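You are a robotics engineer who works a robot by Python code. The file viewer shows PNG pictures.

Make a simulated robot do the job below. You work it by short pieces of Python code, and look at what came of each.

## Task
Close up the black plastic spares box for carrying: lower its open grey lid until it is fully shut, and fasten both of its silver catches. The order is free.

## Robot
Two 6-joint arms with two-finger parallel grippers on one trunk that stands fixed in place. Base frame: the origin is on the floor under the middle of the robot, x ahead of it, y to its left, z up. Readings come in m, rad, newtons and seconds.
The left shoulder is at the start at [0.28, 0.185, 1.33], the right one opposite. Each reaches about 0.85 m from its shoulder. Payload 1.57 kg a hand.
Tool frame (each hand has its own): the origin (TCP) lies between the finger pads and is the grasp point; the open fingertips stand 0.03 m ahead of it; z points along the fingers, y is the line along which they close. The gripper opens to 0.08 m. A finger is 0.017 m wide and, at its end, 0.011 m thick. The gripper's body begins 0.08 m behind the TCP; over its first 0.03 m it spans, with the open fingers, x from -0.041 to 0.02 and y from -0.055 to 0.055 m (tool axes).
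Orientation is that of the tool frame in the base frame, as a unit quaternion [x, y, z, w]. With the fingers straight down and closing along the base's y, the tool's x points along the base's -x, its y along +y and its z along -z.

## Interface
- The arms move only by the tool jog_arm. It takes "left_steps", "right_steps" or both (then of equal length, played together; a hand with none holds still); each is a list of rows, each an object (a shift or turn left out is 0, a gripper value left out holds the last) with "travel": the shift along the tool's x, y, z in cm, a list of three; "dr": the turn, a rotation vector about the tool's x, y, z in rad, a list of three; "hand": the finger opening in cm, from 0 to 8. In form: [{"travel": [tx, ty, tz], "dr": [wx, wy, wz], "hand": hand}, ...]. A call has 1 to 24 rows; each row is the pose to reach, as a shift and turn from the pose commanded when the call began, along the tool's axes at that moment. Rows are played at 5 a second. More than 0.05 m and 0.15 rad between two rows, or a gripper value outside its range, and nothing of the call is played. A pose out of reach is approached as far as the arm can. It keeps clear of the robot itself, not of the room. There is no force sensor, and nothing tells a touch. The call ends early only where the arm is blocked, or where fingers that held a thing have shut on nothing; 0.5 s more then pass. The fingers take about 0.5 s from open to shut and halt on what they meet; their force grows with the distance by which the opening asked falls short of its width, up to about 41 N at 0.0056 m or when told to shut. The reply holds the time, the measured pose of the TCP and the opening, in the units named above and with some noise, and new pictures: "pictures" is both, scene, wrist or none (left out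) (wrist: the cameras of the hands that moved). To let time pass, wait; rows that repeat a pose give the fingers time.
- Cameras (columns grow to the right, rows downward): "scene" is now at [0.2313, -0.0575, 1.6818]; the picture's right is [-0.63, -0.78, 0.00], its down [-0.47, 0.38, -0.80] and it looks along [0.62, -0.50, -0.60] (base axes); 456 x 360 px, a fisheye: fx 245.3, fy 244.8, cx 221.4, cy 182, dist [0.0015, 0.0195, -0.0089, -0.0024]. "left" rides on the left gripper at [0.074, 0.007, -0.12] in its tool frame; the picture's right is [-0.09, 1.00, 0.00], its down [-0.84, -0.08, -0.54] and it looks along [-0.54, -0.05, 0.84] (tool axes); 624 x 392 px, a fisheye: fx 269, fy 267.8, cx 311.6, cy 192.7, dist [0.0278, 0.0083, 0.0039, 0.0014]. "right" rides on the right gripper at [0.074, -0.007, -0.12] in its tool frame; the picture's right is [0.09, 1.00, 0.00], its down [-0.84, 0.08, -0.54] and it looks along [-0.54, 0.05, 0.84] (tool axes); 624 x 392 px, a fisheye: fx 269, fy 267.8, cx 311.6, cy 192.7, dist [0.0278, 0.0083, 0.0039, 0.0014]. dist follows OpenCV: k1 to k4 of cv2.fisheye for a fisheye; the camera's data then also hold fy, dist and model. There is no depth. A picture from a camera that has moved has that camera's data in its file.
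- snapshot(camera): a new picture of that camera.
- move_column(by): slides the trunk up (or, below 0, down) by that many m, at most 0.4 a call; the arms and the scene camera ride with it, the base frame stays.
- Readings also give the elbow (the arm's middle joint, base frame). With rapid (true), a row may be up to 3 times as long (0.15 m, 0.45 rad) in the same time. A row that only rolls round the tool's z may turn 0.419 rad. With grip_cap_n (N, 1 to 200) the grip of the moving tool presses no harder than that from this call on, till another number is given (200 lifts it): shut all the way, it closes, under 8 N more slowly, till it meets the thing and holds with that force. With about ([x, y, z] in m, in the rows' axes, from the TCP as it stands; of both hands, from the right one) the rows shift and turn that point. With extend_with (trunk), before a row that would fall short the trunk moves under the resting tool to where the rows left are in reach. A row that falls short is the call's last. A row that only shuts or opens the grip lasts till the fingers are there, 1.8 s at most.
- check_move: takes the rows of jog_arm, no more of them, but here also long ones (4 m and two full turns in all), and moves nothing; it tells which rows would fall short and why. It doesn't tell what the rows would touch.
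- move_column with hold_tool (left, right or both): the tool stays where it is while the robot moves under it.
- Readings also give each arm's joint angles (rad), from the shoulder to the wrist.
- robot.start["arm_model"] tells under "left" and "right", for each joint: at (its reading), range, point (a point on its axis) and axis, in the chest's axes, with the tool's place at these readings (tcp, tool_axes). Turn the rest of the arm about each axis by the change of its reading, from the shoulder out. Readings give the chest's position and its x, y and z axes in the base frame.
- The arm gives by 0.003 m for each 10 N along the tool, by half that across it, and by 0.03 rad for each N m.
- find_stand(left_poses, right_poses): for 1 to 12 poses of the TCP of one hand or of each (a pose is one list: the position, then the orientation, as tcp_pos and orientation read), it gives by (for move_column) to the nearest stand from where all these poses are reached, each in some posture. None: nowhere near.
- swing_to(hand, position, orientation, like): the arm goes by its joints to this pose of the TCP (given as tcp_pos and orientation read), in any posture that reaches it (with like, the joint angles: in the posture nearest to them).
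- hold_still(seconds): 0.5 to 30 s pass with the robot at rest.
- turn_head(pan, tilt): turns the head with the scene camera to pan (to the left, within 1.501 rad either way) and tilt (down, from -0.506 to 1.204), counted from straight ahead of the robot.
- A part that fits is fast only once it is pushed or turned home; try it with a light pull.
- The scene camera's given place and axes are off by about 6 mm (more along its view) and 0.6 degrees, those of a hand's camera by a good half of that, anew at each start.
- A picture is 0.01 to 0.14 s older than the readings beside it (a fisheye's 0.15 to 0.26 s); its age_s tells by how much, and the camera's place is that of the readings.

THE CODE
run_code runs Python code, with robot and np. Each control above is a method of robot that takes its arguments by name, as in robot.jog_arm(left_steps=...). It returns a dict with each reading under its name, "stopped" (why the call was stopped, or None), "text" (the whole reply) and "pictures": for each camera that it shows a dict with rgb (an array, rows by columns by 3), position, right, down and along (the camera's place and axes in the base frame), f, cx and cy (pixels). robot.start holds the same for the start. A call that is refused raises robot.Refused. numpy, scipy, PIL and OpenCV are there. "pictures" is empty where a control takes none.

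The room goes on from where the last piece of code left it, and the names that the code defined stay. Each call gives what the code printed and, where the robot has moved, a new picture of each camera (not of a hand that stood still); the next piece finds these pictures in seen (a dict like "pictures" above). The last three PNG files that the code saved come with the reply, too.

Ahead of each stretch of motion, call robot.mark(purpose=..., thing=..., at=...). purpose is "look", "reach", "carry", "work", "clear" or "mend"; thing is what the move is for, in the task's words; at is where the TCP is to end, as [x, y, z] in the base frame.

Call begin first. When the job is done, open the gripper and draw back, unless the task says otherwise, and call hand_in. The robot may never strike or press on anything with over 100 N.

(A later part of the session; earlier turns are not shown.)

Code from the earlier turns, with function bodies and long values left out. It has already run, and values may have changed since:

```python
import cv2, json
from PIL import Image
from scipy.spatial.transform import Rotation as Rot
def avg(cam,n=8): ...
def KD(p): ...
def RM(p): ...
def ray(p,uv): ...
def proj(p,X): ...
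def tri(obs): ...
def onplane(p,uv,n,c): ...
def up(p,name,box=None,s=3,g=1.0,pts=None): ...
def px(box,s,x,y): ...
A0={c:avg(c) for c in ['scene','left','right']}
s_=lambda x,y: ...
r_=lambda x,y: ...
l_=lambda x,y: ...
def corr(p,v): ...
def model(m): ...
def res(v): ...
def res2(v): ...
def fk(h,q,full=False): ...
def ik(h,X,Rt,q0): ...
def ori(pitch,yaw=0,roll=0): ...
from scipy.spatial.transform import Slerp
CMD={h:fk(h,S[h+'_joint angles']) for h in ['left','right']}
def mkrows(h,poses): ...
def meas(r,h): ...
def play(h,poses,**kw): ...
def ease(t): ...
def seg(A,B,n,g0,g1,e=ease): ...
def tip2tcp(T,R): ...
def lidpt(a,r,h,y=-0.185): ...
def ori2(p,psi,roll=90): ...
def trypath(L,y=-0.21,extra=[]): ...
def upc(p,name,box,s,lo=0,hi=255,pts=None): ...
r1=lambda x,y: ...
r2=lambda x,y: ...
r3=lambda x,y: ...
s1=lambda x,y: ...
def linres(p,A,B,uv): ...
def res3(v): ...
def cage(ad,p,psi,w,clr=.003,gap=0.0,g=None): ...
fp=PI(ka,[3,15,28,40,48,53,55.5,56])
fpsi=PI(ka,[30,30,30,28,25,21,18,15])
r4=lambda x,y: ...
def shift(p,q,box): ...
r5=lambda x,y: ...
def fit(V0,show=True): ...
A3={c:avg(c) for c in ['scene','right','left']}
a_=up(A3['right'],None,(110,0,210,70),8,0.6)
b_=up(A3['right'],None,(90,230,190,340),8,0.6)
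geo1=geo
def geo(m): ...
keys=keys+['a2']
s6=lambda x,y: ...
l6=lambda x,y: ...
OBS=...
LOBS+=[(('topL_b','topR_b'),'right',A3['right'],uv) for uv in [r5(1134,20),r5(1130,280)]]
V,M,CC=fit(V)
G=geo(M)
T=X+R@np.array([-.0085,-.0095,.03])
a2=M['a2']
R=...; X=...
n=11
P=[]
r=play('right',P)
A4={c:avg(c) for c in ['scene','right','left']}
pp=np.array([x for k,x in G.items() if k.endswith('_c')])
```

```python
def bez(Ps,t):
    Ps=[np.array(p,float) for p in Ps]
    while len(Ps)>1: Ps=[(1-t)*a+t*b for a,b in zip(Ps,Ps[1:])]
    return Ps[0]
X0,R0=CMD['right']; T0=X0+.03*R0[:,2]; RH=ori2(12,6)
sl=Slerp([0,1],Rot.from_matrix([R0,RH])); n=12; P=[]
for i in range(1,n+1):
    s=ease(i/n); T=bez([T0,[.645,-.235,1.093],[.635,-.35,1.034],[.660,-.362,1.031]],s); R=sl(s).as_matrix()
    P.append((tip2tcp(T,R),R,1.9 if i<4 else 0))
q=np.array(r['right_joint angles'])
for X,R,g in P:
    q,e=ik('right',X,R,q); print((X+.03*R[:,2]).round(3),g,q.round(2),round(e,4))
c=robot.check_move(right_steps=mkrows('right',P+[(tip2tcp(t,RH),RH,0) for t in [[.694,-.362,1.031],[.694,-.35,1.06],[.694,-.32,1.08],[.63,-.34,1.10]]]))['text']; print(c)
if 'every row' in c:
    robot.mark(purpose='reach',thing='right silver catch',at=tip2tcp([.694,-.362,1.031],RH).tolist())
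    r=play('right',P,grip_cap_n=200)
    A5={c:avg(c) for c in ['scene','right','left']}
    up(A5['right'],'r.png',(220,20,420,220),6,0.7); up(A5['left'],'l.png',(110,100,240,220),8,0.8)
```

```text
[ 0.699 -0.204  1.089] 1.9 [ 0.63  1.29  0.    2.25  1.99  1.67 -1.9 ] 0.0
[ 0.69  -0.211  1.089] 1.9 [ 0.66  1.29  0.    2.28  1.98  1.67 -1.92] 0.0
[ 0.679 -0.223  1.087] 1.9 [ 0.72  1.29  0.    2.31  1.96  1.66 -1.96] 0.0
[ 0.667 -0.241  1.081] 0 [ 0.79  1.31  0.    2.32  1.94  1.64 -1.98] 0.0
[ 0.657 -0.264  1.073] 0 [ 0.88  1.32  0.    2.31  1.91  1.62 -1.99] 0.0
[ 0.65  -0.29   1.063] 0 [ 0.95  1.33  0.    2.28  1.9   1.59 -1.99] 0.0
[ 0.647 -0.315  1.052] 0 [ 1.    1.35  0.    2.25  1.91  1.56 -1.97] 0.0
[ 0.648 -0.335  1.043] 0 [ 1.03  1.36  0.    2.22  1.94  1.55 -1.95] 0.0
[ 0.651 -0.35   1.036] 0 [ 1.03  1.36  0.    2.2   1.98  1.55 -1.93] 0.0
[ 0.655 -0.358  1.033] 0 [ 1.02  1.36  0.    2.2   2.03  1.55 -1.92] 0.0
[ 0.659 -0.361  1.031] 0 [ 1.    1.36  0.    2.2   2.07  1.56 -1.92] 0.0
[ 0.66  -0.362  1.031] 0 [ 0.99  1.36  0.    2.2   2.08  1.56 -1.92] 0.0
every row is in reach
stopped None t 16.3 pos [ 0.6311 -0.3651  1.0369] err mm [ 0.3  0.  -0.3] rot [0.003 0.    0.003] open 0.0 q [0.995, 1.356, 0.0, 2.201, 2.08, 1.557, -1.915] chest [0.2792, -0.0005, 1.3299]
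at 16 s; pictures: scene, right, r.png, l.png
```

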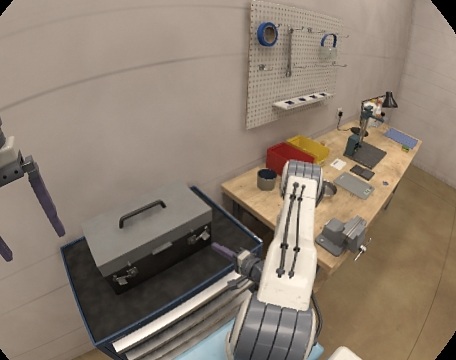

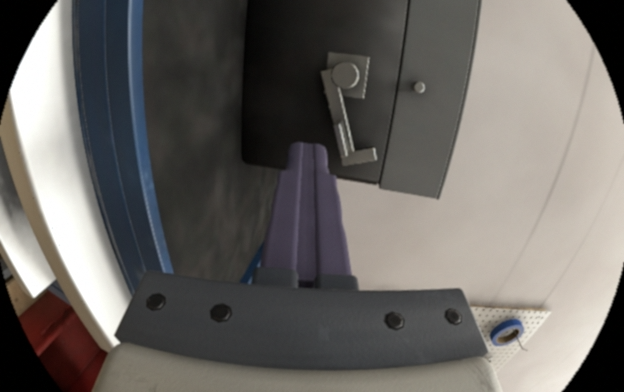

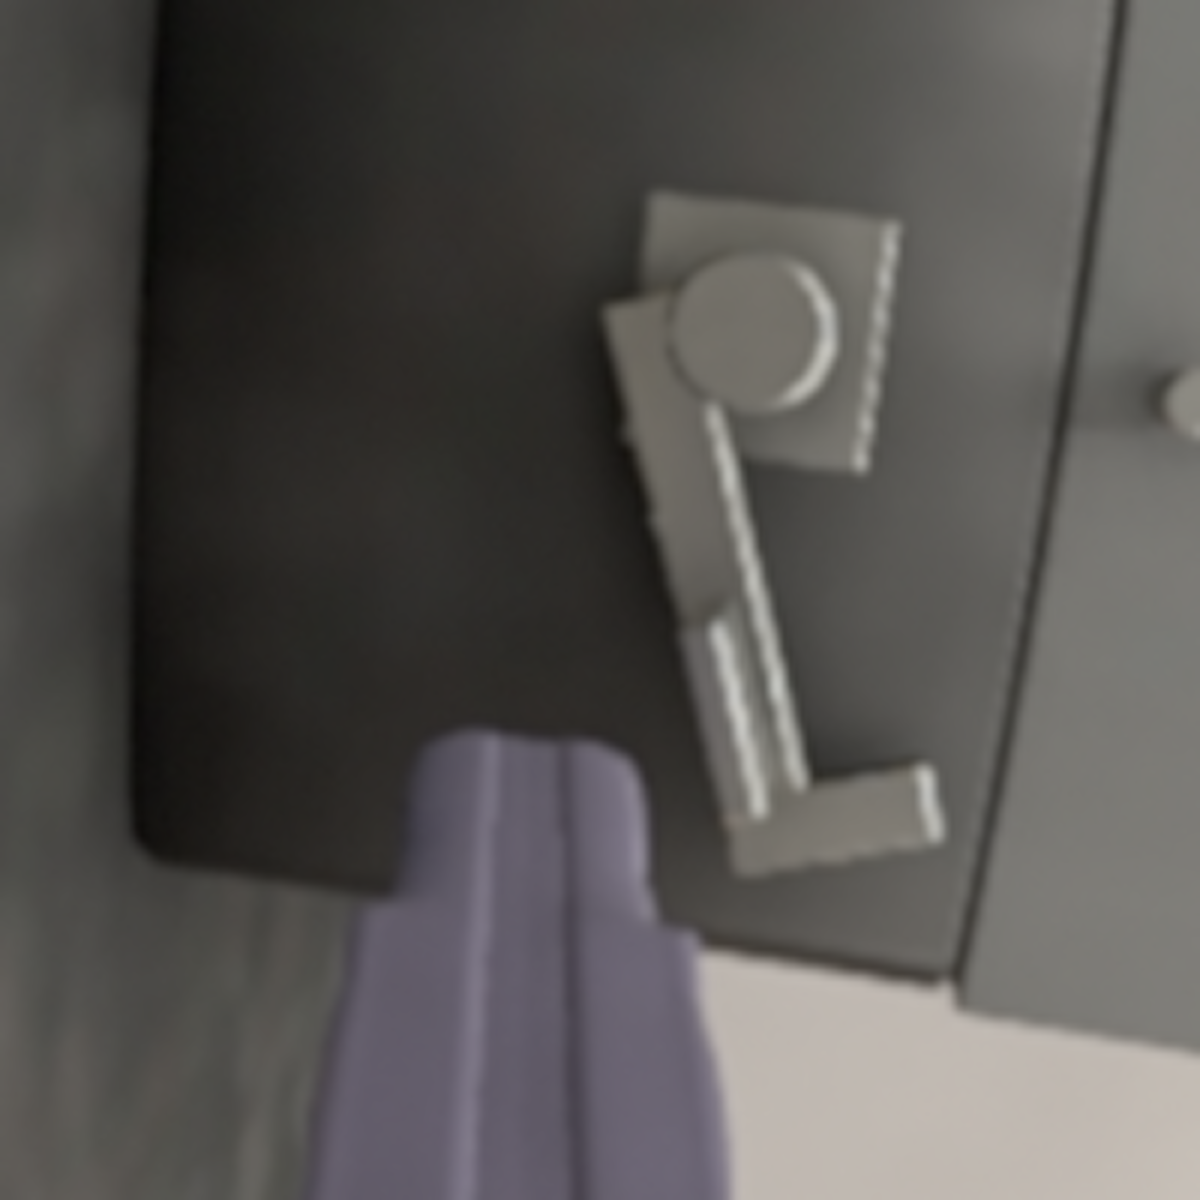

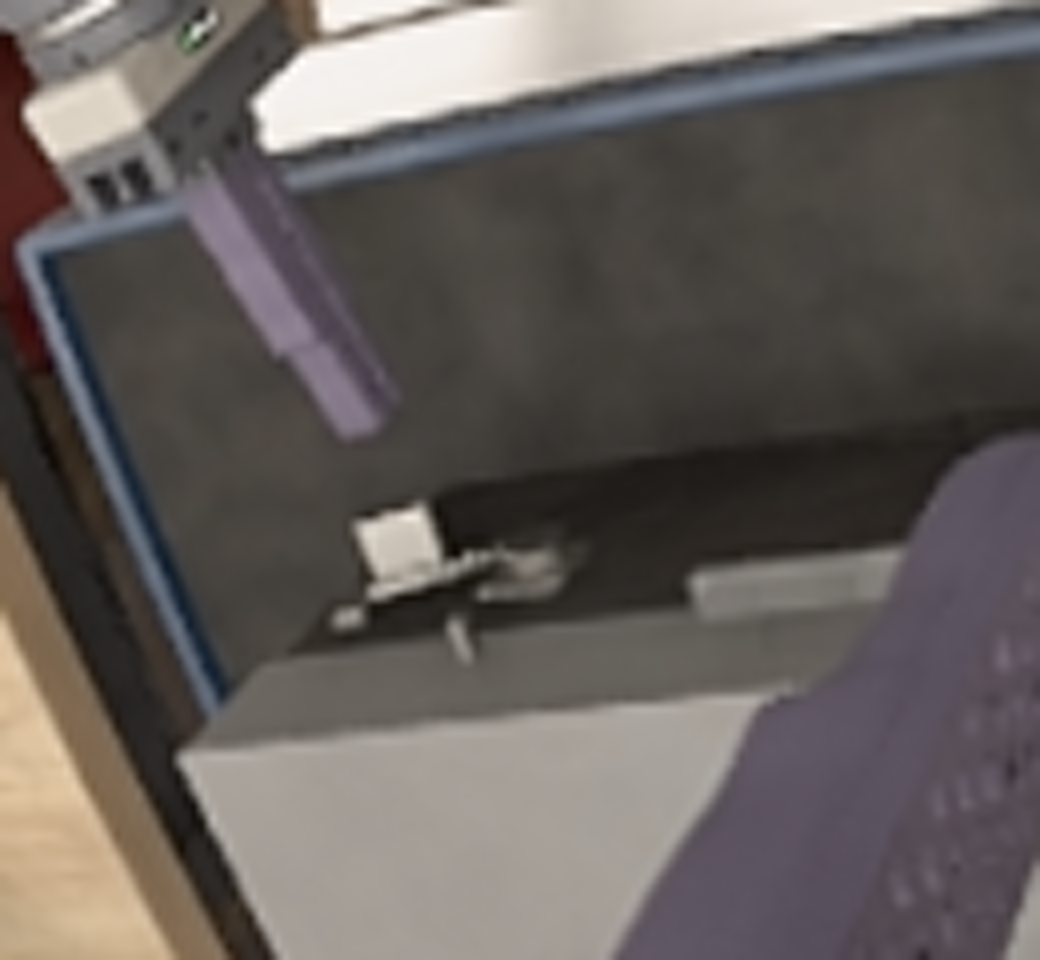

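```python
def ortho(p,x,y0,y1,z0,z1,name=None,s=8000,g=0.7):
    ys=np.arange(y0,y1,-1/s); zs=np.arange(z1,z0,-1/s); Y,Z=np.meshgrid(ys,zs)
    uv=proj(p,np.c_[np.full(Y.size,x),Y.ravel(),Z.ravel()]).reshape(*Y.shape,2).astype(np.float32)
    a=cv2.remap(p['rgbf'].astype(np.float32),uv[...,0],uv[...,1],cv2.INTER_CUBIC); a=(255*(np.clip(a,0,255)/255)**g).astype(np.uint8).copy()
    for y in np.arange(np.floor(y0*100)/100,y1,-.01):
        c=int((y0-y)*s); cv2.line(a,(c,0),(c,12),(255,255,0),1); cv2.putText(a,'%.2f'%y,(c-20,26),0,.4,(255,255,0))
        for z in np.arange(np.floor(z1*100)/100,z0,-.01): cv2.circle(a,(c,int((z1-z)*s)),1,(255,255,0),-1)
    for z in np.arange(np.floor(z1*100)/100,z0,-.01): cv2.putText(a,'%.2f'%z,(0,int((z1-z)*s)+4),0,.4,(255,255,0))
    if name: Image.fromarray(a).save(name)
    return a
cr=corr(A5['right'],V[12:18]); cl=CC[id(A0['left'])]
r6=lambda x,y:px((220,20),6,x,y); l8=lambda x,y:px((110,100),8,x,y)
print('tab outer-in',tri([(cr,r6(712,790)),(cl,l8(425,502))]))
print('tab root-in',tri([(cr,r6(722,612)),(cl,l8(445,560))]))
print('bill',tri([(cr,r6(929,802)),(cl,l8(348,617))]))
print('pin tip',tri([(cr,np.array([419,88.])),(cl,l8(455,618))]))
print('lid corner',tri([(cr,np.array([440,198.5])),(cl,l8(178,757))]))
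print('finger tip in left cam',(proj(cl,[CMD['right'][0]+CMD['right'][1]@np.array([sx*.0085,sy*.011,.03]) for sx in(-1,1) for sy in (-1,0,1)])-[109.5,99.5])*8)
ortho(cr,.7015,-.28,-.41,1.01,1.12,'r.png');
```

```text
tab outer-in (array([ 0.68228287, -0.35355794,  1.04260261]), [[-3.9, -9.9], [-2.8, 0.4]])
tab root-in (array([ 0.70291855, -0.34400034,  1.0434445 ]), [[0.4, 0.8], [0.2, -0.1]])
bill (array([ 0.70453807, -0.36534639,  1.07318199]), [[0.8, 2.0], [0.6, -0.1]])
pin tip (array([ 0.69844944, -0.31036047,  1.09560367]), [[0.7, 1.5], [0.5, -0.1]])
lid corner (array([ 0.7124526 , -0.39677854,  1.13762037]), [[0.7, 2.1], [0.8, 0.1]])
finger tip in left cam [[369.35693987 415.4632222 ]
 [356.09064641 435.80591374]
 [342.61473169 456.63450787]
 [408.98672563 403.98344464]
 [395.92578955 424.37164076]
 [382.65147426 445.25627698]]
at 16 s; pictures: r.png
```

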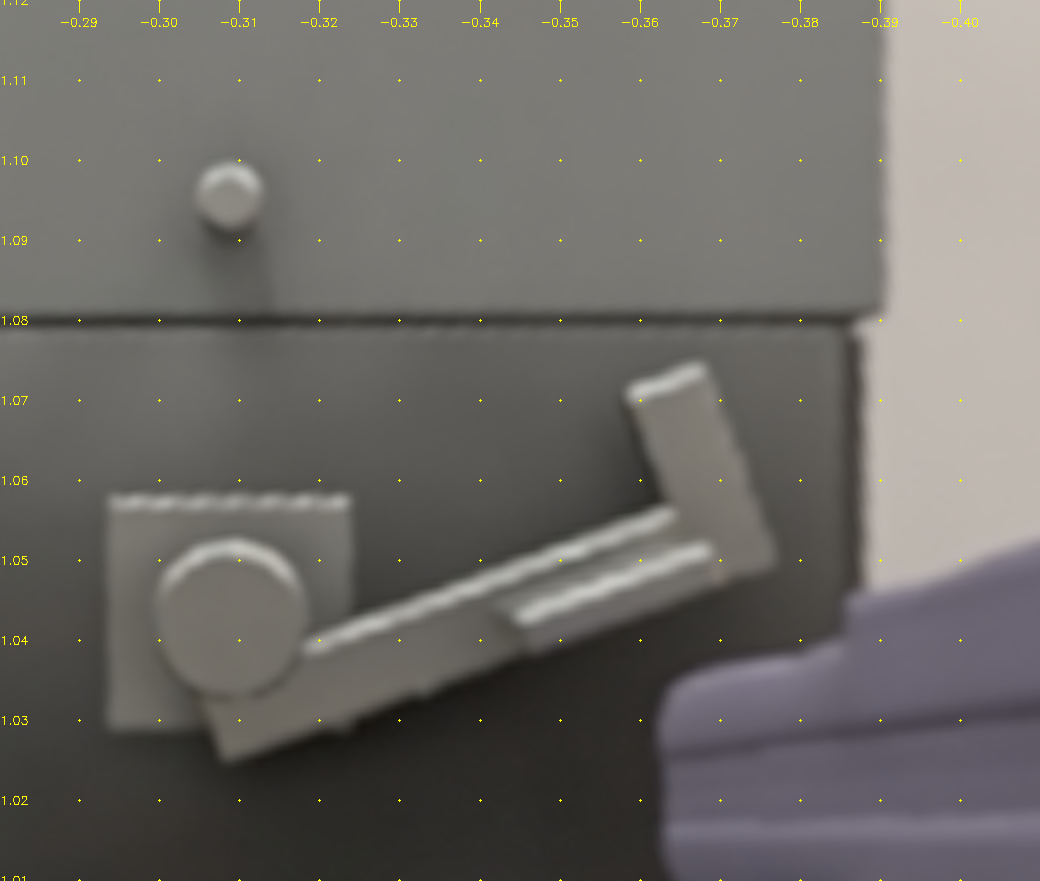

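```python
def hooktip(th,piv,side,x=.695):
    t=np.radians(th); rr=.045+.005*np.clip((th-20)/70,0,1)
    o=rr*np.cos(t)+.013*np.sin(t)+.0085; z=rr*np.sin(t)-.013*np.cos(t)-.012
    return np.array([x,piv[0]+side*o,piv[1]+z])
pivR=(-.310,1.042)
X0,_=CMD['right']; T0=X0+.03*RH[:,2]; T1=hooktip(11,pivR,-1)
P=[(tip2tcp(T0+s*(T1-T0),RH),RH,0) for s in [.2,.55,.85,1]]
n=12
for i in range(1,n+1): P.append((tip2tcp(hooktip(11+(91-11)*ease(i/n),pivR,-1),RH),RH,0))
print(T1,hooktip(91,pivR,-1))
robot.mark(purpose='work',thing='right silver catch',at=P[-1][0].tolist())
r=play('right',P)
A6={c:avg(c) for c in ['scene','right','left']}
ortho(corr(A6['right'],V[12:18]),.7015,-.26,-.39,1.01,1.12,'r.png'); up(A6['left'],'l.png',(110,100,240,220),8,0.8)
print(shift(A5['left'],A6['left'],(255,140,312,200)),shift(A0['left'],A6['left'],(255,140,305,163)))
```

```text
[ 0.695      -0.36515374  1.02582525] [ 0.695      -0.3306254   1.08021927]
stopped None t 19.8 pos [ 0.6677 -0.3351  1.0863] err mm [ 1.9 -1.3 -0.1] rot [ 0.002 -0.005  0.003] open 0.0 q [0.799, 1.197, 0.0, 2.334, 2.265, 1.609, -1.852] chest [0.2792, -0.0006, 1.3299]
(array([0.55, 0.04], dtype=float32), 0.996) (array([ 0.54, -0.03], dtype=float32), 0.981)
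at 20 s; pictures: scene, right, r.png, l.png
```

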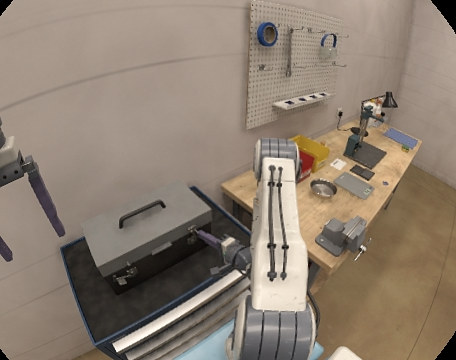

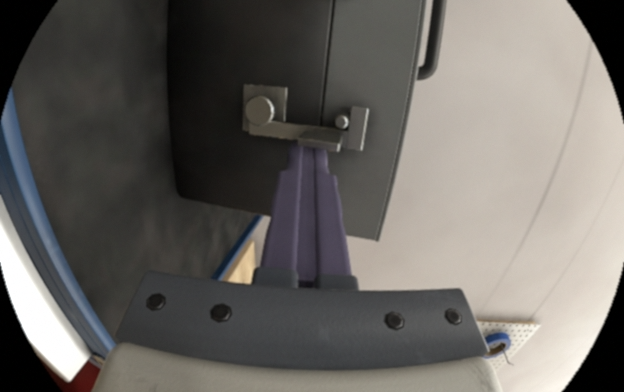

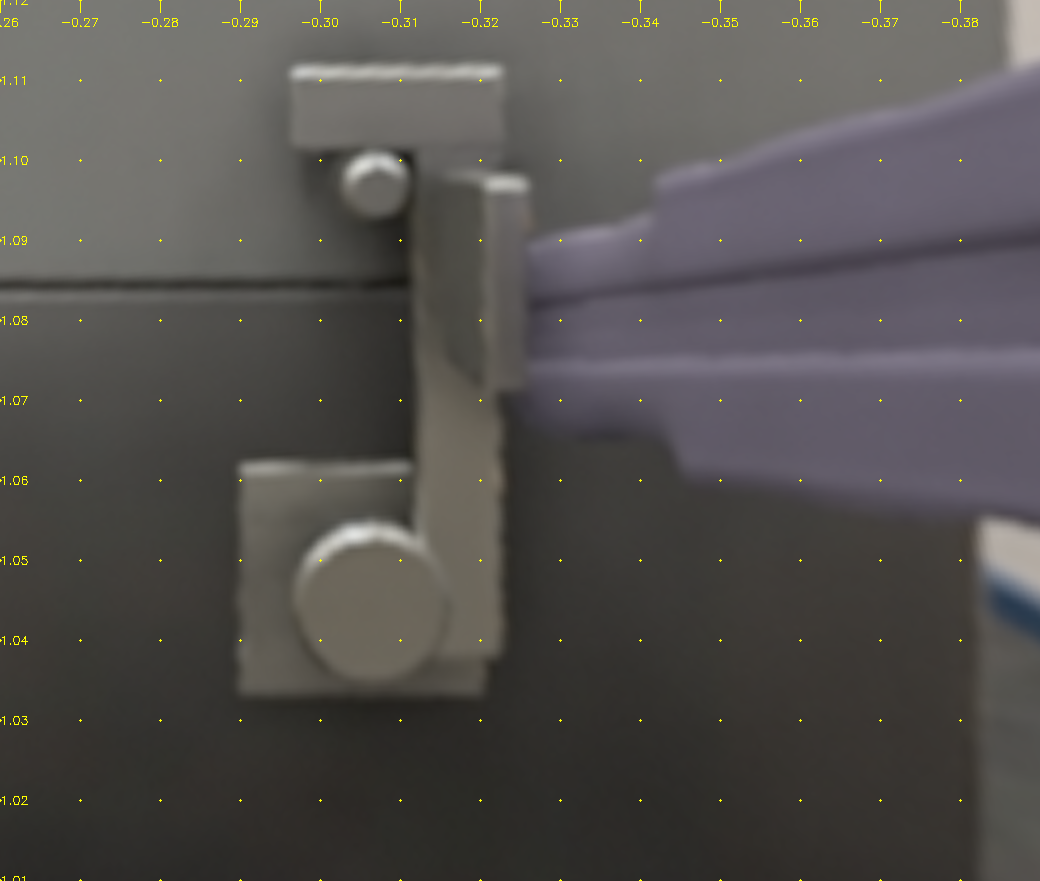

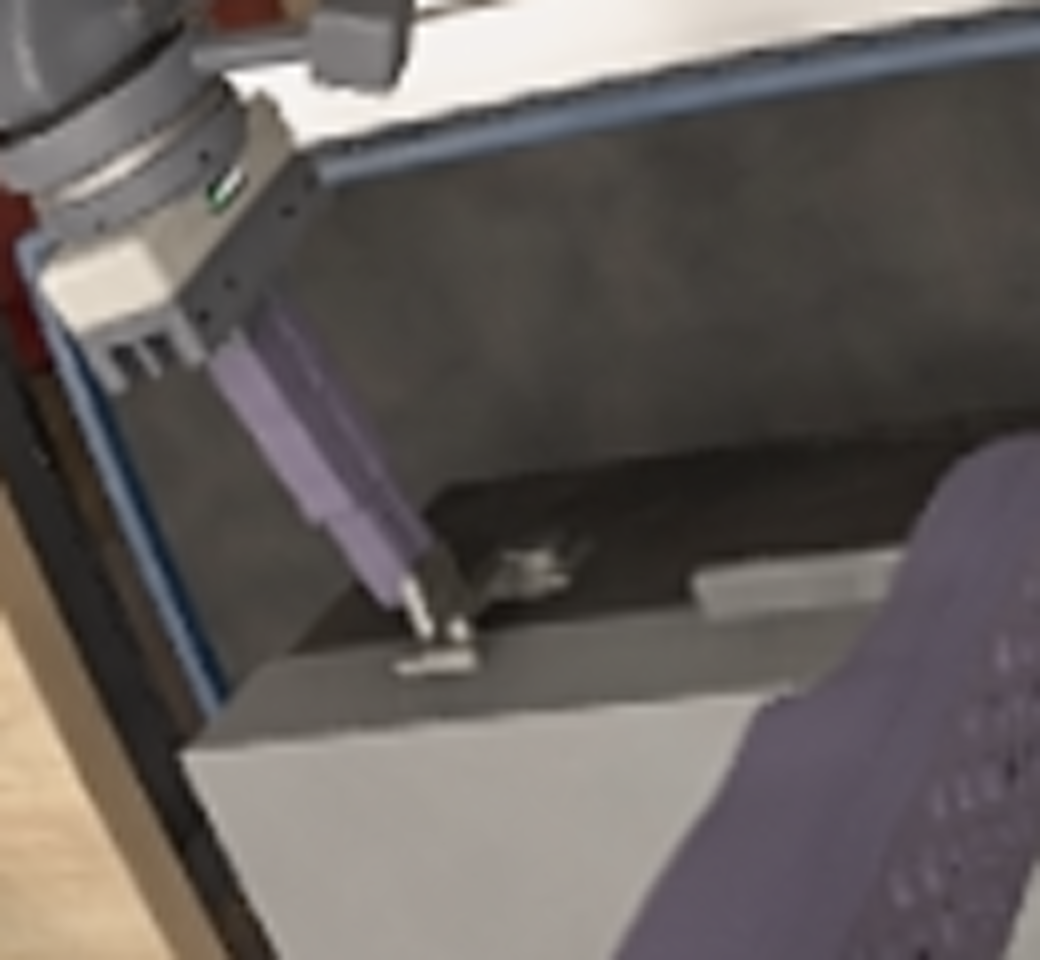

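```python
print(r['left_tcp_pos'],r['left_orientation'],CMD['left'][0])
pivL=(-.0845,1.042)
LH=ori2(12,-4,-90); TL=np.array([.660,pivL[0]+.054,1.031]); EL=(tip2tcp(TL,LH),LH)
q0=np.array(r['left_joint angles']); qe,e=ik('left',*EL,[-.95,1.36,0,2.2,2.2,1.6,1.2]); print(qe.round(2),e)
for s in np.linspace(0,1,9):
    X,R,Pj=fk('left',q0+s*(qe-q0),True); print(round(s,2),X.round(3),R[:,2].round(2),Pj[5].round(2),Pj[3].round(2))
q=q0; P=seg(CMD['left'],EL,20,8,0)
for X,R,g in P[1::2]:
    q,e=ik('left',X,R,q); print(X.round(3),q.round(2),round(e,4))
print(robot.check_move(left_steps=mkrows('left',P))['text'])
```

```text
[0.5275, 0.0445, 1.4789] [0.001, 1.0, -0.001, 0.0] [0.52592357 0.04390432 1.4791128 ]
[-0.29  1.45  0.    2.34  2.86  2.01 -1.63] 0.10472534333607783
0.0 [0.526 0.044 1.479] [-0.  0. -1.] [0.53 0.04 1.7 ] [0.27 0.19 1.66]
0.12 [ 0.489 -0.016  1.418] [-0.44 -0.16 -0.88] [0.59 0.02 1.62] [0.33 0.16 1.66]
0.25 [ 0.464 -0.071  1.39 ] [-0.73 -0.36 -0.58] [0.63 0.01 1.52] [0.39 0.13 1.64]
0.38 [ 0.47  -0.118  1.377] [-0.79 -0.59 -0.19] [0.65 0.01 1.42] [0.44 0.11 1.61]
0.5 [ 0.51  -0.15   1.356] [-0.59 -0.8   0.14] [0.64 0.03 1.32] [0.49 0.09 1.57]
0.62 [ 0.571 -0.157  1.309] [-0.21 -0.93  0.31] [0.62 0.05 1.24] [0.53 0.08 1.52]
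0.75 [ 0.627 -0.131  1.23 ] [ 0.24 -0.93  0.28] [0.57 0.08 1.17] [0.56 0.08 1.46]
0.88 [ 0.656 -0.071  1.132] [ 0.61 -0.78  0.08] [0.52 0.11 1.11] [0.59 0.08 1.4 ]
1.0 [0.642 0.017 1.037] [ 0.84 -0.51 -0.19] [0.45 0.13 1.08] [0.6  0.09 1.33]
[0.529 0.042 1.467] [-0.51 -0.15  0.    1.73  0.01  1.52  0.54] 0.0
[0.537 0.036 1.433] [-0.49 -0.2   0.    1.9   0.04  1.29  0.61] 0.0
[0.549 0.028 1.384] [-0.48 -0.24  0.    2.14  0.08  0.93  0.71] 0.0
[0.563 0.018 1.324] [-0.49 -0.23  0.    2.42  0.13  0.45  0.84] 0.0
[0.578 0.008 1.258] [-0.56 -0.03  0.    2.57  0.68 -0.06  0.52] 0.0179
[ 0.594 -0.003  1.193] [-0.72  0.34  0.    2.57  0.56 -0.59  1.04] 0.0442
[ 0.608 -0.013  1.133] [-0.87  0.88  0.    2.57  0.6  -1.36  1.54] 0.0241
[ 0.62  -0.021  1.083] [-0.91  1.15  0.    2.46  0.69 -1.61  1.79] 0.0
[ 0.628 -0.026  1.05 ] [-0.96  1.31  0.    2.29  0.83 -1.64  1.9 ] 0.0
[ 0.631 -0.028  1.037] [-0.98  1.36  0.    2.22  0.89 -1.64  1.93] 0.0
left hand would fall short: row 10, 11, 12, 13, 14, 15, 16, 17, 18, 19, 20 (row 10: joint 3 at its end (1 is at the shoulder); short by 0.029 m and 0.122 rad; another posture of the arm reaches the last pose; with extend_with the robot looks for a place from which the rows are in reach)
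at 20 s; pictures: scene
```

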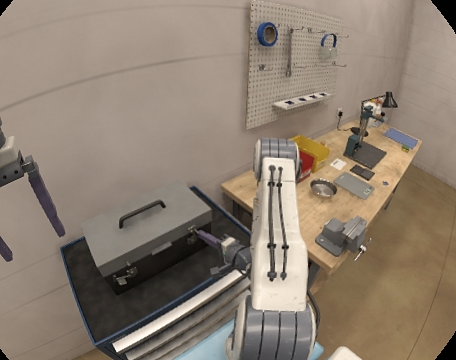

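```python
LH=ori2(12,0,-90); EL=(tip2tcp(TL,LH),LH)
for g in ([-.98,1.36,0,2.22,-2.25,1.64,-1.21],[-.98,1.36,0,2.22,.89,-1.64,1.93]):
    qe,e=ik('left',*EL,g); print(qe.round(2),e)
    for s in np.linspace(0,1,9):
        X,R,Pj=fk('left',q0+s*(qe-q0),True); print(round(s,2),X.round(3),R[:,2].round(2),Pj[5].round(2),Pj[3].round(2))
def leftpath(bx,by,byaw,n=22):
    sl=Slerp([0,1],Rot.from_matrix([CMD['left'][1],LH])); P=[]
    for i in range(1,n+1):
        s=ease(i/n); b=4*s*(1-s)
        X=CMD['left'][0]+s*(EL[0]-CMD['left'][0])+b*np.array([bx,by,0]); R=Rot.from_euler('z',byaw*b,degrees=True).as_matrix()@sl(s).as_matrix()
        P.append((X,R,max(0,8*(1-1.25*s))))
    return P
for prm in [(.05,0,15),(.04,-.01,0)]:
    P=leftpath(*prm); q=q0; print(prm)
    for X,R,g in P:
        q,e=ik('left',X,R,q); print(X.round(3),q.round(2),round(e,4))
```

```text
[-1.02  1.35  0.    2.18 -2.15  1.57 -1.25] 9.121043306380602e-10
0.0 [0.526 0.044 1.479] [-0.  0. -1.] [0.53 0.04 1.7 ] [0.27 0.19 1.66]
0.12 [0.558 0.073 1.416] [-0.05  0.35 -0.93] [ 0.57 -0.01  1.63] [0.32 0.15 1.66]
0.25 [0.587 0.098 1.37 ] [-0.02  0.65 -0.76] [ 0.59 -0.05  1.54] [0.37 0.12 1.64]
0.38 [0.618 0.109 1.335] [ 0.11  0.85 -0.51] [ 0.59 -0.08  1.45] [0.41 0.08 1.61]
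0.5 [0.649 0.101 1.301] [ 0.33  0.91 -0.26] [ 0.58 -0.1   1.36] [0.44 0.03 1.58]
0.62 [0.675 0.075 1.259] [ 0.58  0.81 -0.07] [ 0.54 -0.11  1.27] [ 0.45 -0.01  1.53]
0.75 [0.686 0.036 1.2  ] [0.81 0.59 0.01] [ 0.5 -0.1  1.2] [ 0.46 -0.04  1.48]
0.88 [ 0.673 -0.004  1.125] [ 0.95  0.3  -0.04] [ 0.46 -0.07  1.13] [ 0.46 -0.07  1.43]
1.0 [ 0.631 -0.031  1.037] [ 0.98  0.   -0.21] [ 0.41 -0.03  1.08] [ 0.45 -0.1   1.37]
[-1.02  1.35  0.    2.18  0.99 -1.57  1.9 ] 6.01181944966644e-10
0.0 [0.526 0.044 1.479] [-0.  0. -1.] [0.53 0.04 1.7 ] [0.27 0.19 1.66]
0.12 [ 0.583 -0.046  1.406] [ 0.06 -0.18 -0.98] [ 0.57 -0.01  1.63] [0.32 0.15 1.66]
0.25 [ 0.621 -0.122  1.33 ] [ 0.13 -0.32 -0.94] [ 0.59 -0.05  1.54] [0.37 0.12 1.64]
0.38 [ 0.647 -0.173  1.251] [ 0.25 -0.4  -0.88] [ 0.59 -0.08  1.45] [0.41 0.08 1.61]
0.5 [ 0.665 -0.192  1.173] [ 0.4  -0.39 -0.83] [ 0.58 -0.1   1.36] [0.44 0.03 1.58]
0.62 [ 0.673 -0.177  1.103] [ 0.57 -0.31 -0.76] [ 0.54 -0.11  1.27] [ 0.45 -0.01  1.53]
0.75 [ 0.671 -0.135  1.051] [ 0.74 -0.17 -0.65] [ 0.5 -0.1  1.2] [ 0.46 -0.04  1.48]
0.88 [ 0.657 -0.079  1.029] [ 0.88 -0.04 -0.47] [ 0.46 -0.07  1.13] [ 0.46 -0.07  1.43]
1.0 [ 0.631 -0.031  1.037] [ 0.98  0.   -0.21] [ 0.41 -0.03  1.08] [ 0.45 -0.1   1.37]
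(0.05, 0, 15)
[0.528 0.043 1.476] [-0.51 -0.13  0.    1.68  0.    1.58  0.53] 0.0
[0.533 0.042 1.469] [-0.5  -0.13  0.    1.71  0.01  1.53  0.56] 0.0
[0.541 0.04  1.457] [-0.49 -0.14  0.    1.76  0.02  1.45  0.61] 0.0
[0.551 0.037 1.441] [-0.48 -0.15  0.    1.83  0.02  1.33  0.67] 0.0
[0.563 0.034 1.421] [-0.47 -0.15  0.    1.91  0.02  1.19  0.76] 0.0
[0.575 0.03  1.398] [-0.47 -0.16  0.    2.    0.01  1.03  0.87] 0.0
[0.587 0.026 1.373] [-0.49 -0.15  0.    2.11 -0.02  0.83  1.  ] 0.0
[0.599 0.022 1.346] [-0.51 -0.13  0.    2.21 -0.1   0.62  1.2 ] 0.0
[0.611 0.017 1.318] [-0.54 -0.09  0.    2.32 -0.32  0.41  1.53] 0.0
[0.62  0.012 1.288] [-0.59 -0.02  0.    2.41 -0.97  0.25  2.32] 0.0
[0.628 0.007 1.258] [-0.63  0.08  0.    2.43 -1.52  0.29  3.  ] 0.0136
[0.634 0.002 1.228] [-0.66  0.18  0.    2.36 -1.43  0.33  3.  ] 0.0438
[ 0.639 -0.003  1.199] [-0.67  0.27  0.    2.3  -1.35  0.36  3.  ] 0.0728
[ 0.641 -0.008  1.17 ] [-0.67  0.36  0.    2.23 -1.28  0.38  3.  ] 0.1001
[ 0.642 -0.013  1.143] [-0.68  0.45  0.    2.16 -1.22  0.39  3.  ] 0.1253
[ 0.641 -0.017  1.118] [-0.68  0.52  0.    2.11 -1.17  0.4   3.  ] 0.148
[ 0.64  -0.021  1.095] [-0.68  0.6   0.    2.05 -1.12  0.39  3.  ] 0.1678
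[ 0.637 -0.024  1.076] [-0.68  0.66  0.    2.01 -1.08  0.38  3.  ] 0.1845
[ 0.635 -0.027  1.06 ] [-0.68  0.7   0.    1.97 -1.05  0.37  3.  ] 0.1979
[ 0.633 -0.029  1.048] [-0.67  0.74  0.    1.95 -1.03  0.35  3.  ] 0.2078
[ 0.631 -0.03   1.04 ] [-0.67  0.76  0.    1.93 -1.01  0.34  3.  ] 0.2139
[ 0.631 -0.03   1.037] [-0.67  0.77  0.    1.93 -1.01  0.34  3.  ] 0.2159
(0.04, -0.01, 0)
[0.528 0.043 1.476] [-0.52 -0.13  0.    1.68  0.    1.58  0.52] 0.0
[0.532 0.041 1.469] [-0.51 -0.13  0.    1.71  0.01  1.53  0.54] 0.0
[0.539 0.038 1.457] [-0.5  -0.14  0.    1.76  0.02  1.45  0.56] 0.0
[0.548 0.034 1.441] [-0.49 -0.15  0.    1.83  0.03  1.34  0.6 ] 0.0
[0.558 0.03  1.421] [-0.48 -0.16  0.    1.91  0.05  1.2   0.64] 0.0
[0.569 0.024 1.398] [-0.47 -0.16  0.    2.01  0.06  1.03  0.68] 0.0
[0.58  0.019 1.373] [-0.47 -0.16  0.    2.11  0.08  0.84  0.74] 0.0
[0.591 0.013 1.346] [-0.47 -0.14  0.    2.22  0.09  0.62  0.81] 0.0
[0.601 0.007 1.318] [-0.48 -0.11  0.    2.34  0.08  0.38  0.91] 0.0
[0.61  0.002 1.288] [-0.51 -0.04  0.    2.44 -0.08  0.11  1.16] 0.0
[ 0.618 -0.003  1.258] [-0.54  0.06  0.    2.53  0.36 -0.19  0.85] 0.0
[ 0.625 -0.008  1.228] [-0.59  0.21  0.    2.57  0.35 -0.45  1.  ] 0.0066
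[ 0.63  -0.013  1.199] [-0.66  0.38  0.    2.57  0.42 -0.69  1.11] 0.0145
[ 0.633 -0.017  1.17 ] [-0.73  0.58  0.    2.57  0.48 -0.98  1.27] 0.0144
[ 0.635 -0.02   1.143] [-0.78  0.77  0.    2.57  0.52 -1.25  1.44] 0.005
[ 0.635 -0.023  1.118] [-0.84  0.93  0.    2.52  0.6  -1.4   1.58] 0.0
[ 0.635 -0.025  1.095] [-0.89  1.06  0.    2.44  0.7  -1.49  1.68] 0.0
[ 0.634 -0.027  1.076] [-0.94  1.17  0.    2.36  0.8  -1.53  1.77] 0.0
[ 0.633 -0.029  1.06 ] [-0.97  1.25  0.    2.29  0.88 -1.55  1.83] 0.0
[ 0.632 -0.03   1.048] [-1.    1.3   0.    2.23  0.94 -1.56  1.87] 0.0
[ 0.631 -0.03   1.04 ] [-1.02  1.34  0.    2.19  0.97 -1.57  1.89] 0.0
[ 0.631 -0.03   1.037] [-1.02  1.35  0.    2.18  0.99 -1.57  1.9 ] 0.0
at 20 s; pictures: none, as the robot has not moved
```

```python
LH=ori2(12,-5,90); EL=(tip2tcp(TL,LH),LH)
for prm in [(.04,.0,25),(.04,.01,40)]:
    P=leftpath(*prm); q=q0; print(prm); prev=CMD['left']
    for X,R,g in P:
        q,e=ik('left',X,R,q); print((X+.03*R[:,2]).round(3),q.round(2),round(e,4),round(np.linalg.norm(X-prev[0]),3),round(Rot.from_matrix(prev[1].T@R).magnitude(),3),fk('left',q,True)[2][5].round(2)); prev=(X,R)
    print(robot.check_move(left_steps=mkrows('left',P[1:]+[(tip2tcp(hooktip(t,pivL,1),LH),LH,0) for t in (11,50,91)]))['text'])
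    print(ik('left',tip2tcp(hooktip(91,pivL,1),LH),LH,q))
print(ik('right',tip2tcp([.63,-.375,1.10],RH),RH,r['right_joint angles']))
```

```text
(0.04, 0.0, 25)
[0.528 0.044 1.446] [-0.52 -0.12  0.    1.68 -0.01  1.59  0.53] 0.0 0.003 0.009 [0.53 0.04 1.7 ]
[0.533 0.043 1.439] [-0.54 -0.12  0.    1.7  -0.03  1.55  0.55] 0.0 0.009 0.027 [0.53 0.04 1.69]
[0.541 0.042 1.427] [-0.56 -0.11  0.    1.73 -0.07  1.5   0.58] 0.0 0.014 0.042 [0.53 0.03 1.68]
[0.55  0.04  1.411] [-0.6  -0.09  0.    1.77 -0.13  1.44  0.63] 0.0 0.019 0.055 [0.53 0.02 1.66]
[0.562 0.039 1.392] [-0.63 -0.06  0.    1.81 -0.2   1.37  0.69] 0.0 0.022 0.067 [0.53 0.   1.64]
[0.574 0.037 1.37 ] [-0.67 -0.02  0.    1.86 -0.28  1.3   0.76] 0.0 0.025 0.077 [ 0.53 -0.02  1.62]
[0.587 0.035 1.345] [-0.72  0.04  0.    1.9  -0.38  1.23  0.84] 0.0 0.028 0.088 [ 0.53 -0.03  1.58]
[0.599 0.032 1.319] [-0.76  0.11  0.    1.94 -0.49  1.17  0.92] 0.0 0.03 0.098 [ 0.53 -0.05  1.55]
[0.611 0.03  1.292] [-0.8   0.19  0.    1.98 -0.61  1.12  1.01] 0.0 0.031 0.109 [ 0.53 -0.07  1.51]
[0.622 0.026 1.264] [-0.84  0.28  0.    2.02 -0.74  1.07  1.1 ] 0.0 0.031 0.121 [ 0.52 -0.09  1.47]
[0.632 0.023 1.236] [-0.88  0.38  0.    2.06 -0.88  1.04  1.2 ] 0.0 0.031 0.132 [ 0.51 -0.1   1.42]
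[0.641 0.018 1.208] [-0.92  0.48  0.    2.09 -1.04  1.02  1.31] 0.0 0.031 0.143 [ 0.5  -0.11  1.38]
[0.648 0.013 1.18 ] [-0.96  0.58  0.    2.13 -1.22  1.01  1.43] 0.0 0.03 0.152 [ 0.49 -0.11  1.33]
[0.654 0.008 1.154] [-0.99  0.69  0.    2.16 -1.4   1.03  1.56] 0.0 0.029 0.159 [ 0.47 -0.11  1.29]
[6.580e-01 1.000e-03 1.129e+00] [-1.01  0.81  0.    2.2  -1.58  1.08  1.68] 0.0 0.027 0.161 [ 0.46 -0.1   1.25]
[ 0.661 -0.005  1.106] [-1.03  0.92  0.    2.22 -1.75  1.16  1.78] 0.0 0.025 0.159 [ 0.44 -0.09  1.21]
[ 0.663 -0.011  1.085] [-1.03  1.04  0.    2.24 -1.9   1.26  1.87] 0.0 0.023 0.151 [ 0.43 -0.07  1.17]
[ 0.663 -0.018  1.067] [-1.03  1.14  0.    2.25 -2.03  1.37  1.92] 0.0 0.02 0.138 [ 0.42 -0.05  1.14]
[ 0.662 -0.023  1.052] [-1.01  1.24  0.    2.24 -2.13  1.48  1.94] 0.0 0.016 0.118 [ 0.42 -0.04  1.12]
[ 0.661 -0.027  1.041] [-0.99  1.31  0.    2.24 -2.21  1.57  1.94] 0.0 0.012 0.091 [ 0.41 -0.02  1.1 ]
[ 0.66  -0.03   1.033] [-0.98  1.35  0.    2.23 -2.26  1.63  1.94] 0.0 0.008 0.059 [ 0.41 -0.01  1.09]
[ 0.66  -0.031  1.031] [-0.97  1.37  0.    2.22 -2.28  1.66  1.93] 0.0 0.003 0.021 [ 0.41 -0.01  1.08]
every row is in reach
(array([-0.93391552,  1.17352757,  0.        ,  2.20929131, -2.31975314,
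        1.52480472,  1.76929587]), np.float64(2.11399714597293e-10))
(0.04, 0.01, 40)
[0.528 0.044 1.446] [-0.52 -0.12  0.    1.68 -0.01  1.59  0.53] 0.0 0.003 0.012 [0.53 0.04 1.7 ]
[0.533 0.044 1.439] [-0.54 -0.12  0.    1.7  -0.03  1.55  0.57] 0.0 0.009 0.035 [0.53 0.04 1.69]
[0.54  0.044 1.427] [-0.56 -0.11  0.    1.73 -0.08  1.51  0.63] 0.0 0.014 0.053 [0.53 0.03 1.68]
[0.55  0.044 1.411] [-0.59 -0.09  0.    1.77 -0.13  1.45  0.71] 0.0 0.018 0.067 [0.53 0.02 1.66]
[0.561 0.044 1.392] [-0.62 -0.05  0.    1.8  -0.2   1.39  0.8 ] 0.0 0.022 0.076 [0.53 0.   1.64]
[0.573 0.044 1.37 ] [-0.66  0.    0.    1.84 -0.28  1.34  0.9 ] 0.0 0.025 0.082 [ 0.54 -0.02  1.62]
[0.585 0.043 1.345] [-0.7   0.07  0.    1.87 -0.36  1.3   0.99] 0.0 0.028 0.086 [ 0.54 -0.04  1.58]
[0.597 0.042 1.319] [-0.73  0.15  0.    1.89 -0.45  1.26  1.08] 0.0 0.029 0.092 [ 0.55 -0.06  1.55]
[0.608 0.041 1.292] [-0.77  0.25  0.    1.9  -0.55  1.23  1.15] 0.0 0.031 0.101 [ 0.55 -0.08  1.51]
[0.618 0.039 1.264] [-0.8   0.35  0.    1.92 -0.64  1.21  1.22] 0.0 0.031 0.114 [ 0.55 -0.1   1.47]
[0.628 0.036 1.236] [-0.84  0.45  0.    1.93 -0.75  1.18  1.27] 0.0 0.031 0.129 [ 0.55 -0.11  1.42]
[0.637 0.032 1.208] [-0.88  0.55  0.    1.95 -0.87  1.16  1.33] 0.0 0.031 0.147 [ 0.54 -0.13  1.38]
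[0.644 0.027 1.18 ] [-0.92  0.65  0.    1.98 -1.01  1.13  1.4 ] 0.0 0.03 0.163 [ 0.52 -0.13  1.33]
[0.651 0.02  1.154] [-0.96  0.74  0.    2.03 -1.18  1.12  1.48] 0.0 0.029 0.177 [ 0.5  -0.13  1.29]
[0.656 0.013 1.129] [-1.    0.84  0.    2.07 -1.36  1.12  1.58] 0.0 0.028 0.186 [ 0.48 -0.13  1.25]
[0.659 0.005 1.106] [-1.03  0.94  0.    2.12 -1.56  1.16  1.69] 0.0 0.026 0.189 [ 0.46 -0.11  1.21]
[ 0.661 -0.004  1.085] [-1.05  1.04  0.    2.17 -1.75  1.23  1.8 ] 0.0 0.023 0.184 [ 0.44 -0.09  1.17]
[ 0.662 -0.012  1.067] [-1.04  1.14  0.    2.2  -1.92  1.33  1.88] 0.0 0.02 0.17 [ 0.43 -0.07  1.14]
[ 0.662 -0.019  1.052] [-1.03  1.23  0.    2.22 -2.07  1.45  1.92] 0.0 0.017 0.148 [ 0.42 -0.04  1.12]
[ 0.661 -0.025  1.041] [-1.    1.3   0.    2.23 -2.18  1.55  1.94] 0.0 0.013 0.116 [ 0.41 -0.03  1.1 ]
[ 0.66  -0.029  1.033] [-0.98  1.35  0.    2.23 -2.26  1.63  1.94] 0.0 0.008 0.075 [ 0.41 -0.01  1.09]
[ 0.66  -0.031  1.031] [-0.97  1.37  0.    2.22 -2.28  1.66  1.93] 0.0 0.003 0.026 [ 0.41 -0.01  1.08]
every row is in reach
(array([-0.93391552,  1.17352757,  0.        ,  2.20929131, -2.31975314,
        1.52480472,  1.76929587]), np.float64(2.1150315677118522e-10))
(array([ 1.12711492,  1.13346644,  0.        ,  2.38163497,  1.9577132 ,
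        1.4961065 , -1.90102474]), np.float64(6.732395159784288e-13))
at 20 s; pictures: scene
```

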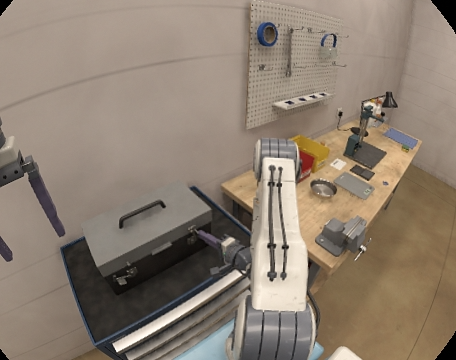

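```python
PL=leftpath(.035,0,14,23); q=q0; prev=CMD['left']; mx=[]
for X,R,g in PL:
    q,e=ik('left',X,R,q); mx.append([e,q[3],-q[5],Rot.from_matrix(prev[1].T@R).magnitude()]); prev=(X,R)
mx=np.max(mx,0); print(mx)
X0,_=CMD['right']; T0=X0+.03*RH[:,2]; PR=[]
for i in range(1,24):
    s=ease(min(1,i/9)); T=bez([T0,T0+[-.025,-.025,0],[.610,-.385,1.10]],s); PR.append((tip2tcp(T,RH),RH,8*np.clip((s-.35)/.65,0,1)))
c=robot.check_move(left_steps=mkrows('left',PL),right_steps=mkrows('right',PR))['text']; print(c)
if 'every row' in c and mx[3]<.149 and mx[0]<1e-3:
    robot.mark(purpose='reach',thing='left silver catch',at=tip2tcp(hooktip(11,pivL,1),LH).tolist())
    r=robot.jog_arm(left_steps=mkrows('left',PL),right_steps=mkrows('right',PR)); print(r['text'])
    CMD['left']=PL[-1][:2]; CMD['right']=PR[-1][:2]
    for h in CMD:
        X,R=meas(r,h); print(h,(X-CMD[h][0]).round(4),Rot.from_matrix(CMD[h][1].T@R).as_rotvec().round(3))
    A7={c:avg(c) for c in ['scene','right','left']}
    ortho(corr(A7['right'],V[12:18]),.7015,-.26,-.39,1.01,1.12,'r.png'); ortho(corr(A7['left'],V[6:12]),.7015,.01,-.12,1.01,1.12,'l.png')
```

```text
[ 2.47027795e-08  2.30747800e+00 -9.08671167e-01  1.39214845e-01]
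every row is in reach
clock: 25.1
left_tcp_pos: [0.6318, -0.0279, 1.0377]
left_orientation: [0.568, 0.53, 0.42, 0.469]
left_opening: 0.0
left_joint angles: [-0.969, 1.367, 0.0, 2.224, -2.286, 1.655, 1.932]
left_elbow: [0.4695, -0.0876, 1.3639]
right_tcp_pos: [0.5815, -0.387, 1.1064]
right_orientation: [0.528, 0.571, 0.472, 0.415]
right_opening: 0.0802
right_joint angles: [1.22, 1.127, 0.0, 2.379, 1.874, 1.459, -1.902]
right_elbow: [0.3874, -0.4755, 1.4378]
left joints allow a turn about the tool's z of: [4.887, -1.047]
right joints allow a turn about the tool's z of: [4.887, -1.047]
trunk travel left (down, up): [-0.925, 0.065]
chest position: [0.2792, -0.0005, 1.3298]
chest axes: [[1.0, 0.0, -0.0001], [0.0, 1.0, 0.0001], [0.0001, -0.0001, 1.0]]
head pan, tilt: [-0.679, 0.649]
left [ 0.001  -0.      0.0005] [ 0.    -0.    -0.002]
right [0.0007 0.0011 0.0002] [ 0.003 -0.004  0.004]
at 25 s; pictures: scene, right, left, r.png, l.png
```

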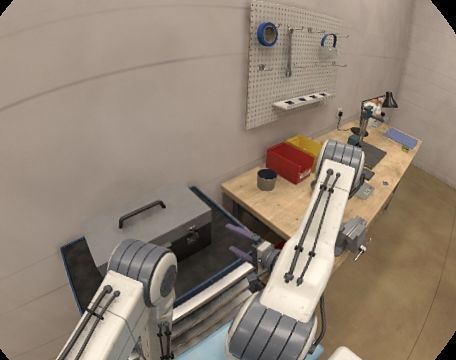

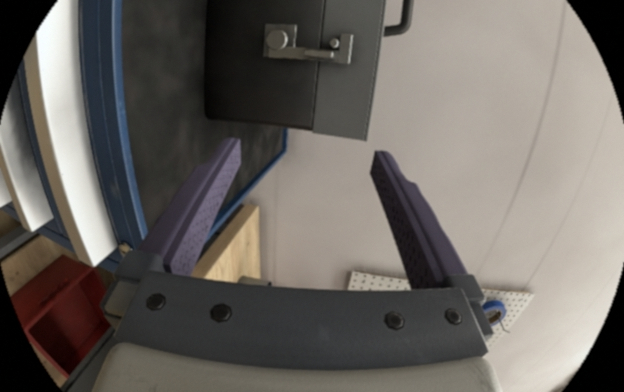

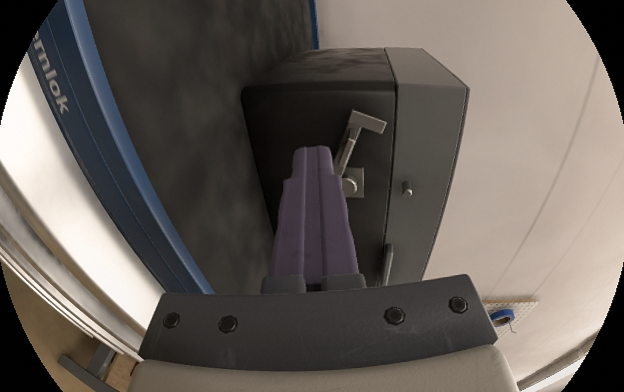

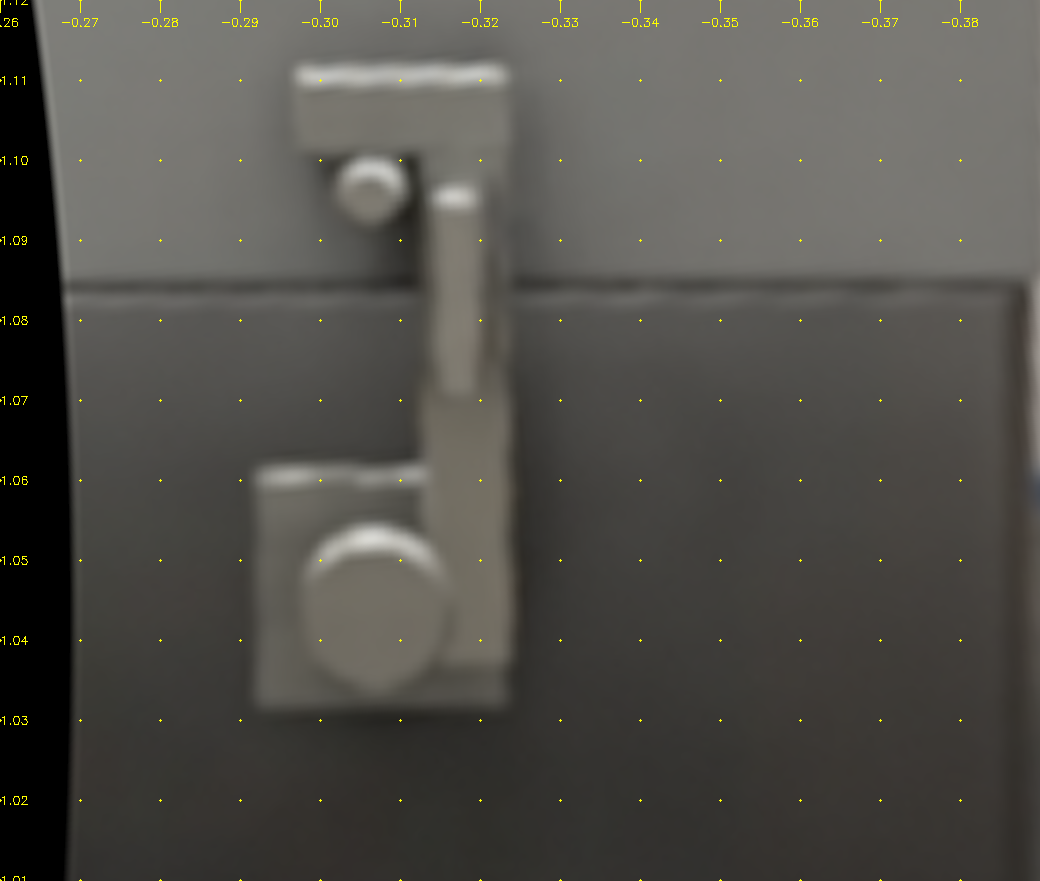

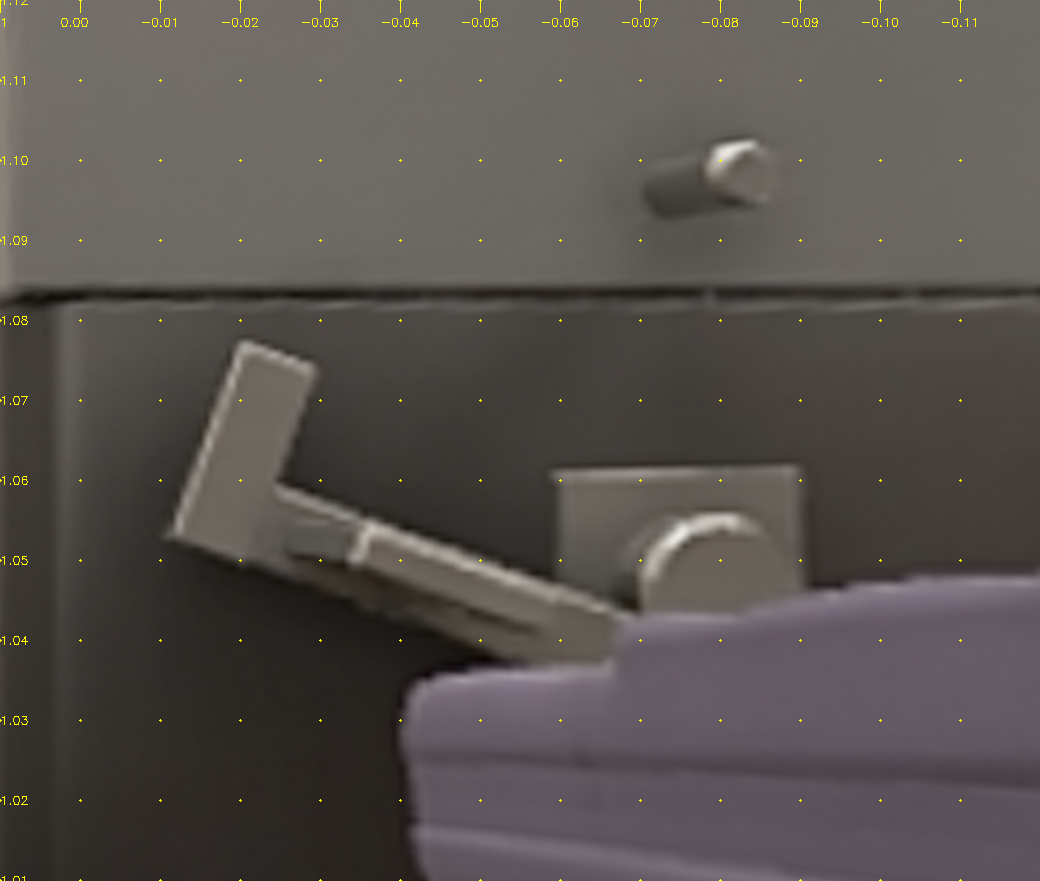

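```python
pivL=(-.0827,1.0435)
X0,_=CMD['left']; T0=X0+.03*LH[:,2]; T1=hooktip(11,pivL,1)
P=[(tip2tcp(T0+s*(T1-T0),LH),LH,0) for s in [.2,.55,.85,1]]
n=12
for i in range(1,n+1): P.append((tip2tcp(hooktip(11+(91-11)*ease(i/n),pivL,1),LH),LH,0))
robot.mark(purpose='work',thing='left silver catch',at=P[-1][0].tolist())
r=play('left',P)
A8={c:avg(c) for c in ['scene','right','left']}
ortho(corr(A8['left'],V[6:12]),.7035,.01,-.12,1.01,1.12,'l.png'); up(A8['left'],'r.png',(250,90,410,220),7,.7)
print(shift(A7['right'],A8['right'],(255,15,365,75)))
```

```text
stopped None t 28.7 pos [ 0.6672 -0.0593  1.0886] err mm [1.4 0.2 0.7] rot [ 0.    -0.    -0.002] open 0.0 q [-0.929, 1.168, 0.0, 2.217, -2.325, 1.525, 1.77] chest [0.2792, -0.0005, 1.3298]
(array([0.05, 0.08], dtype=float32), 0.998)
at 29 s; pictures: scene, left, l.png, r.png
```

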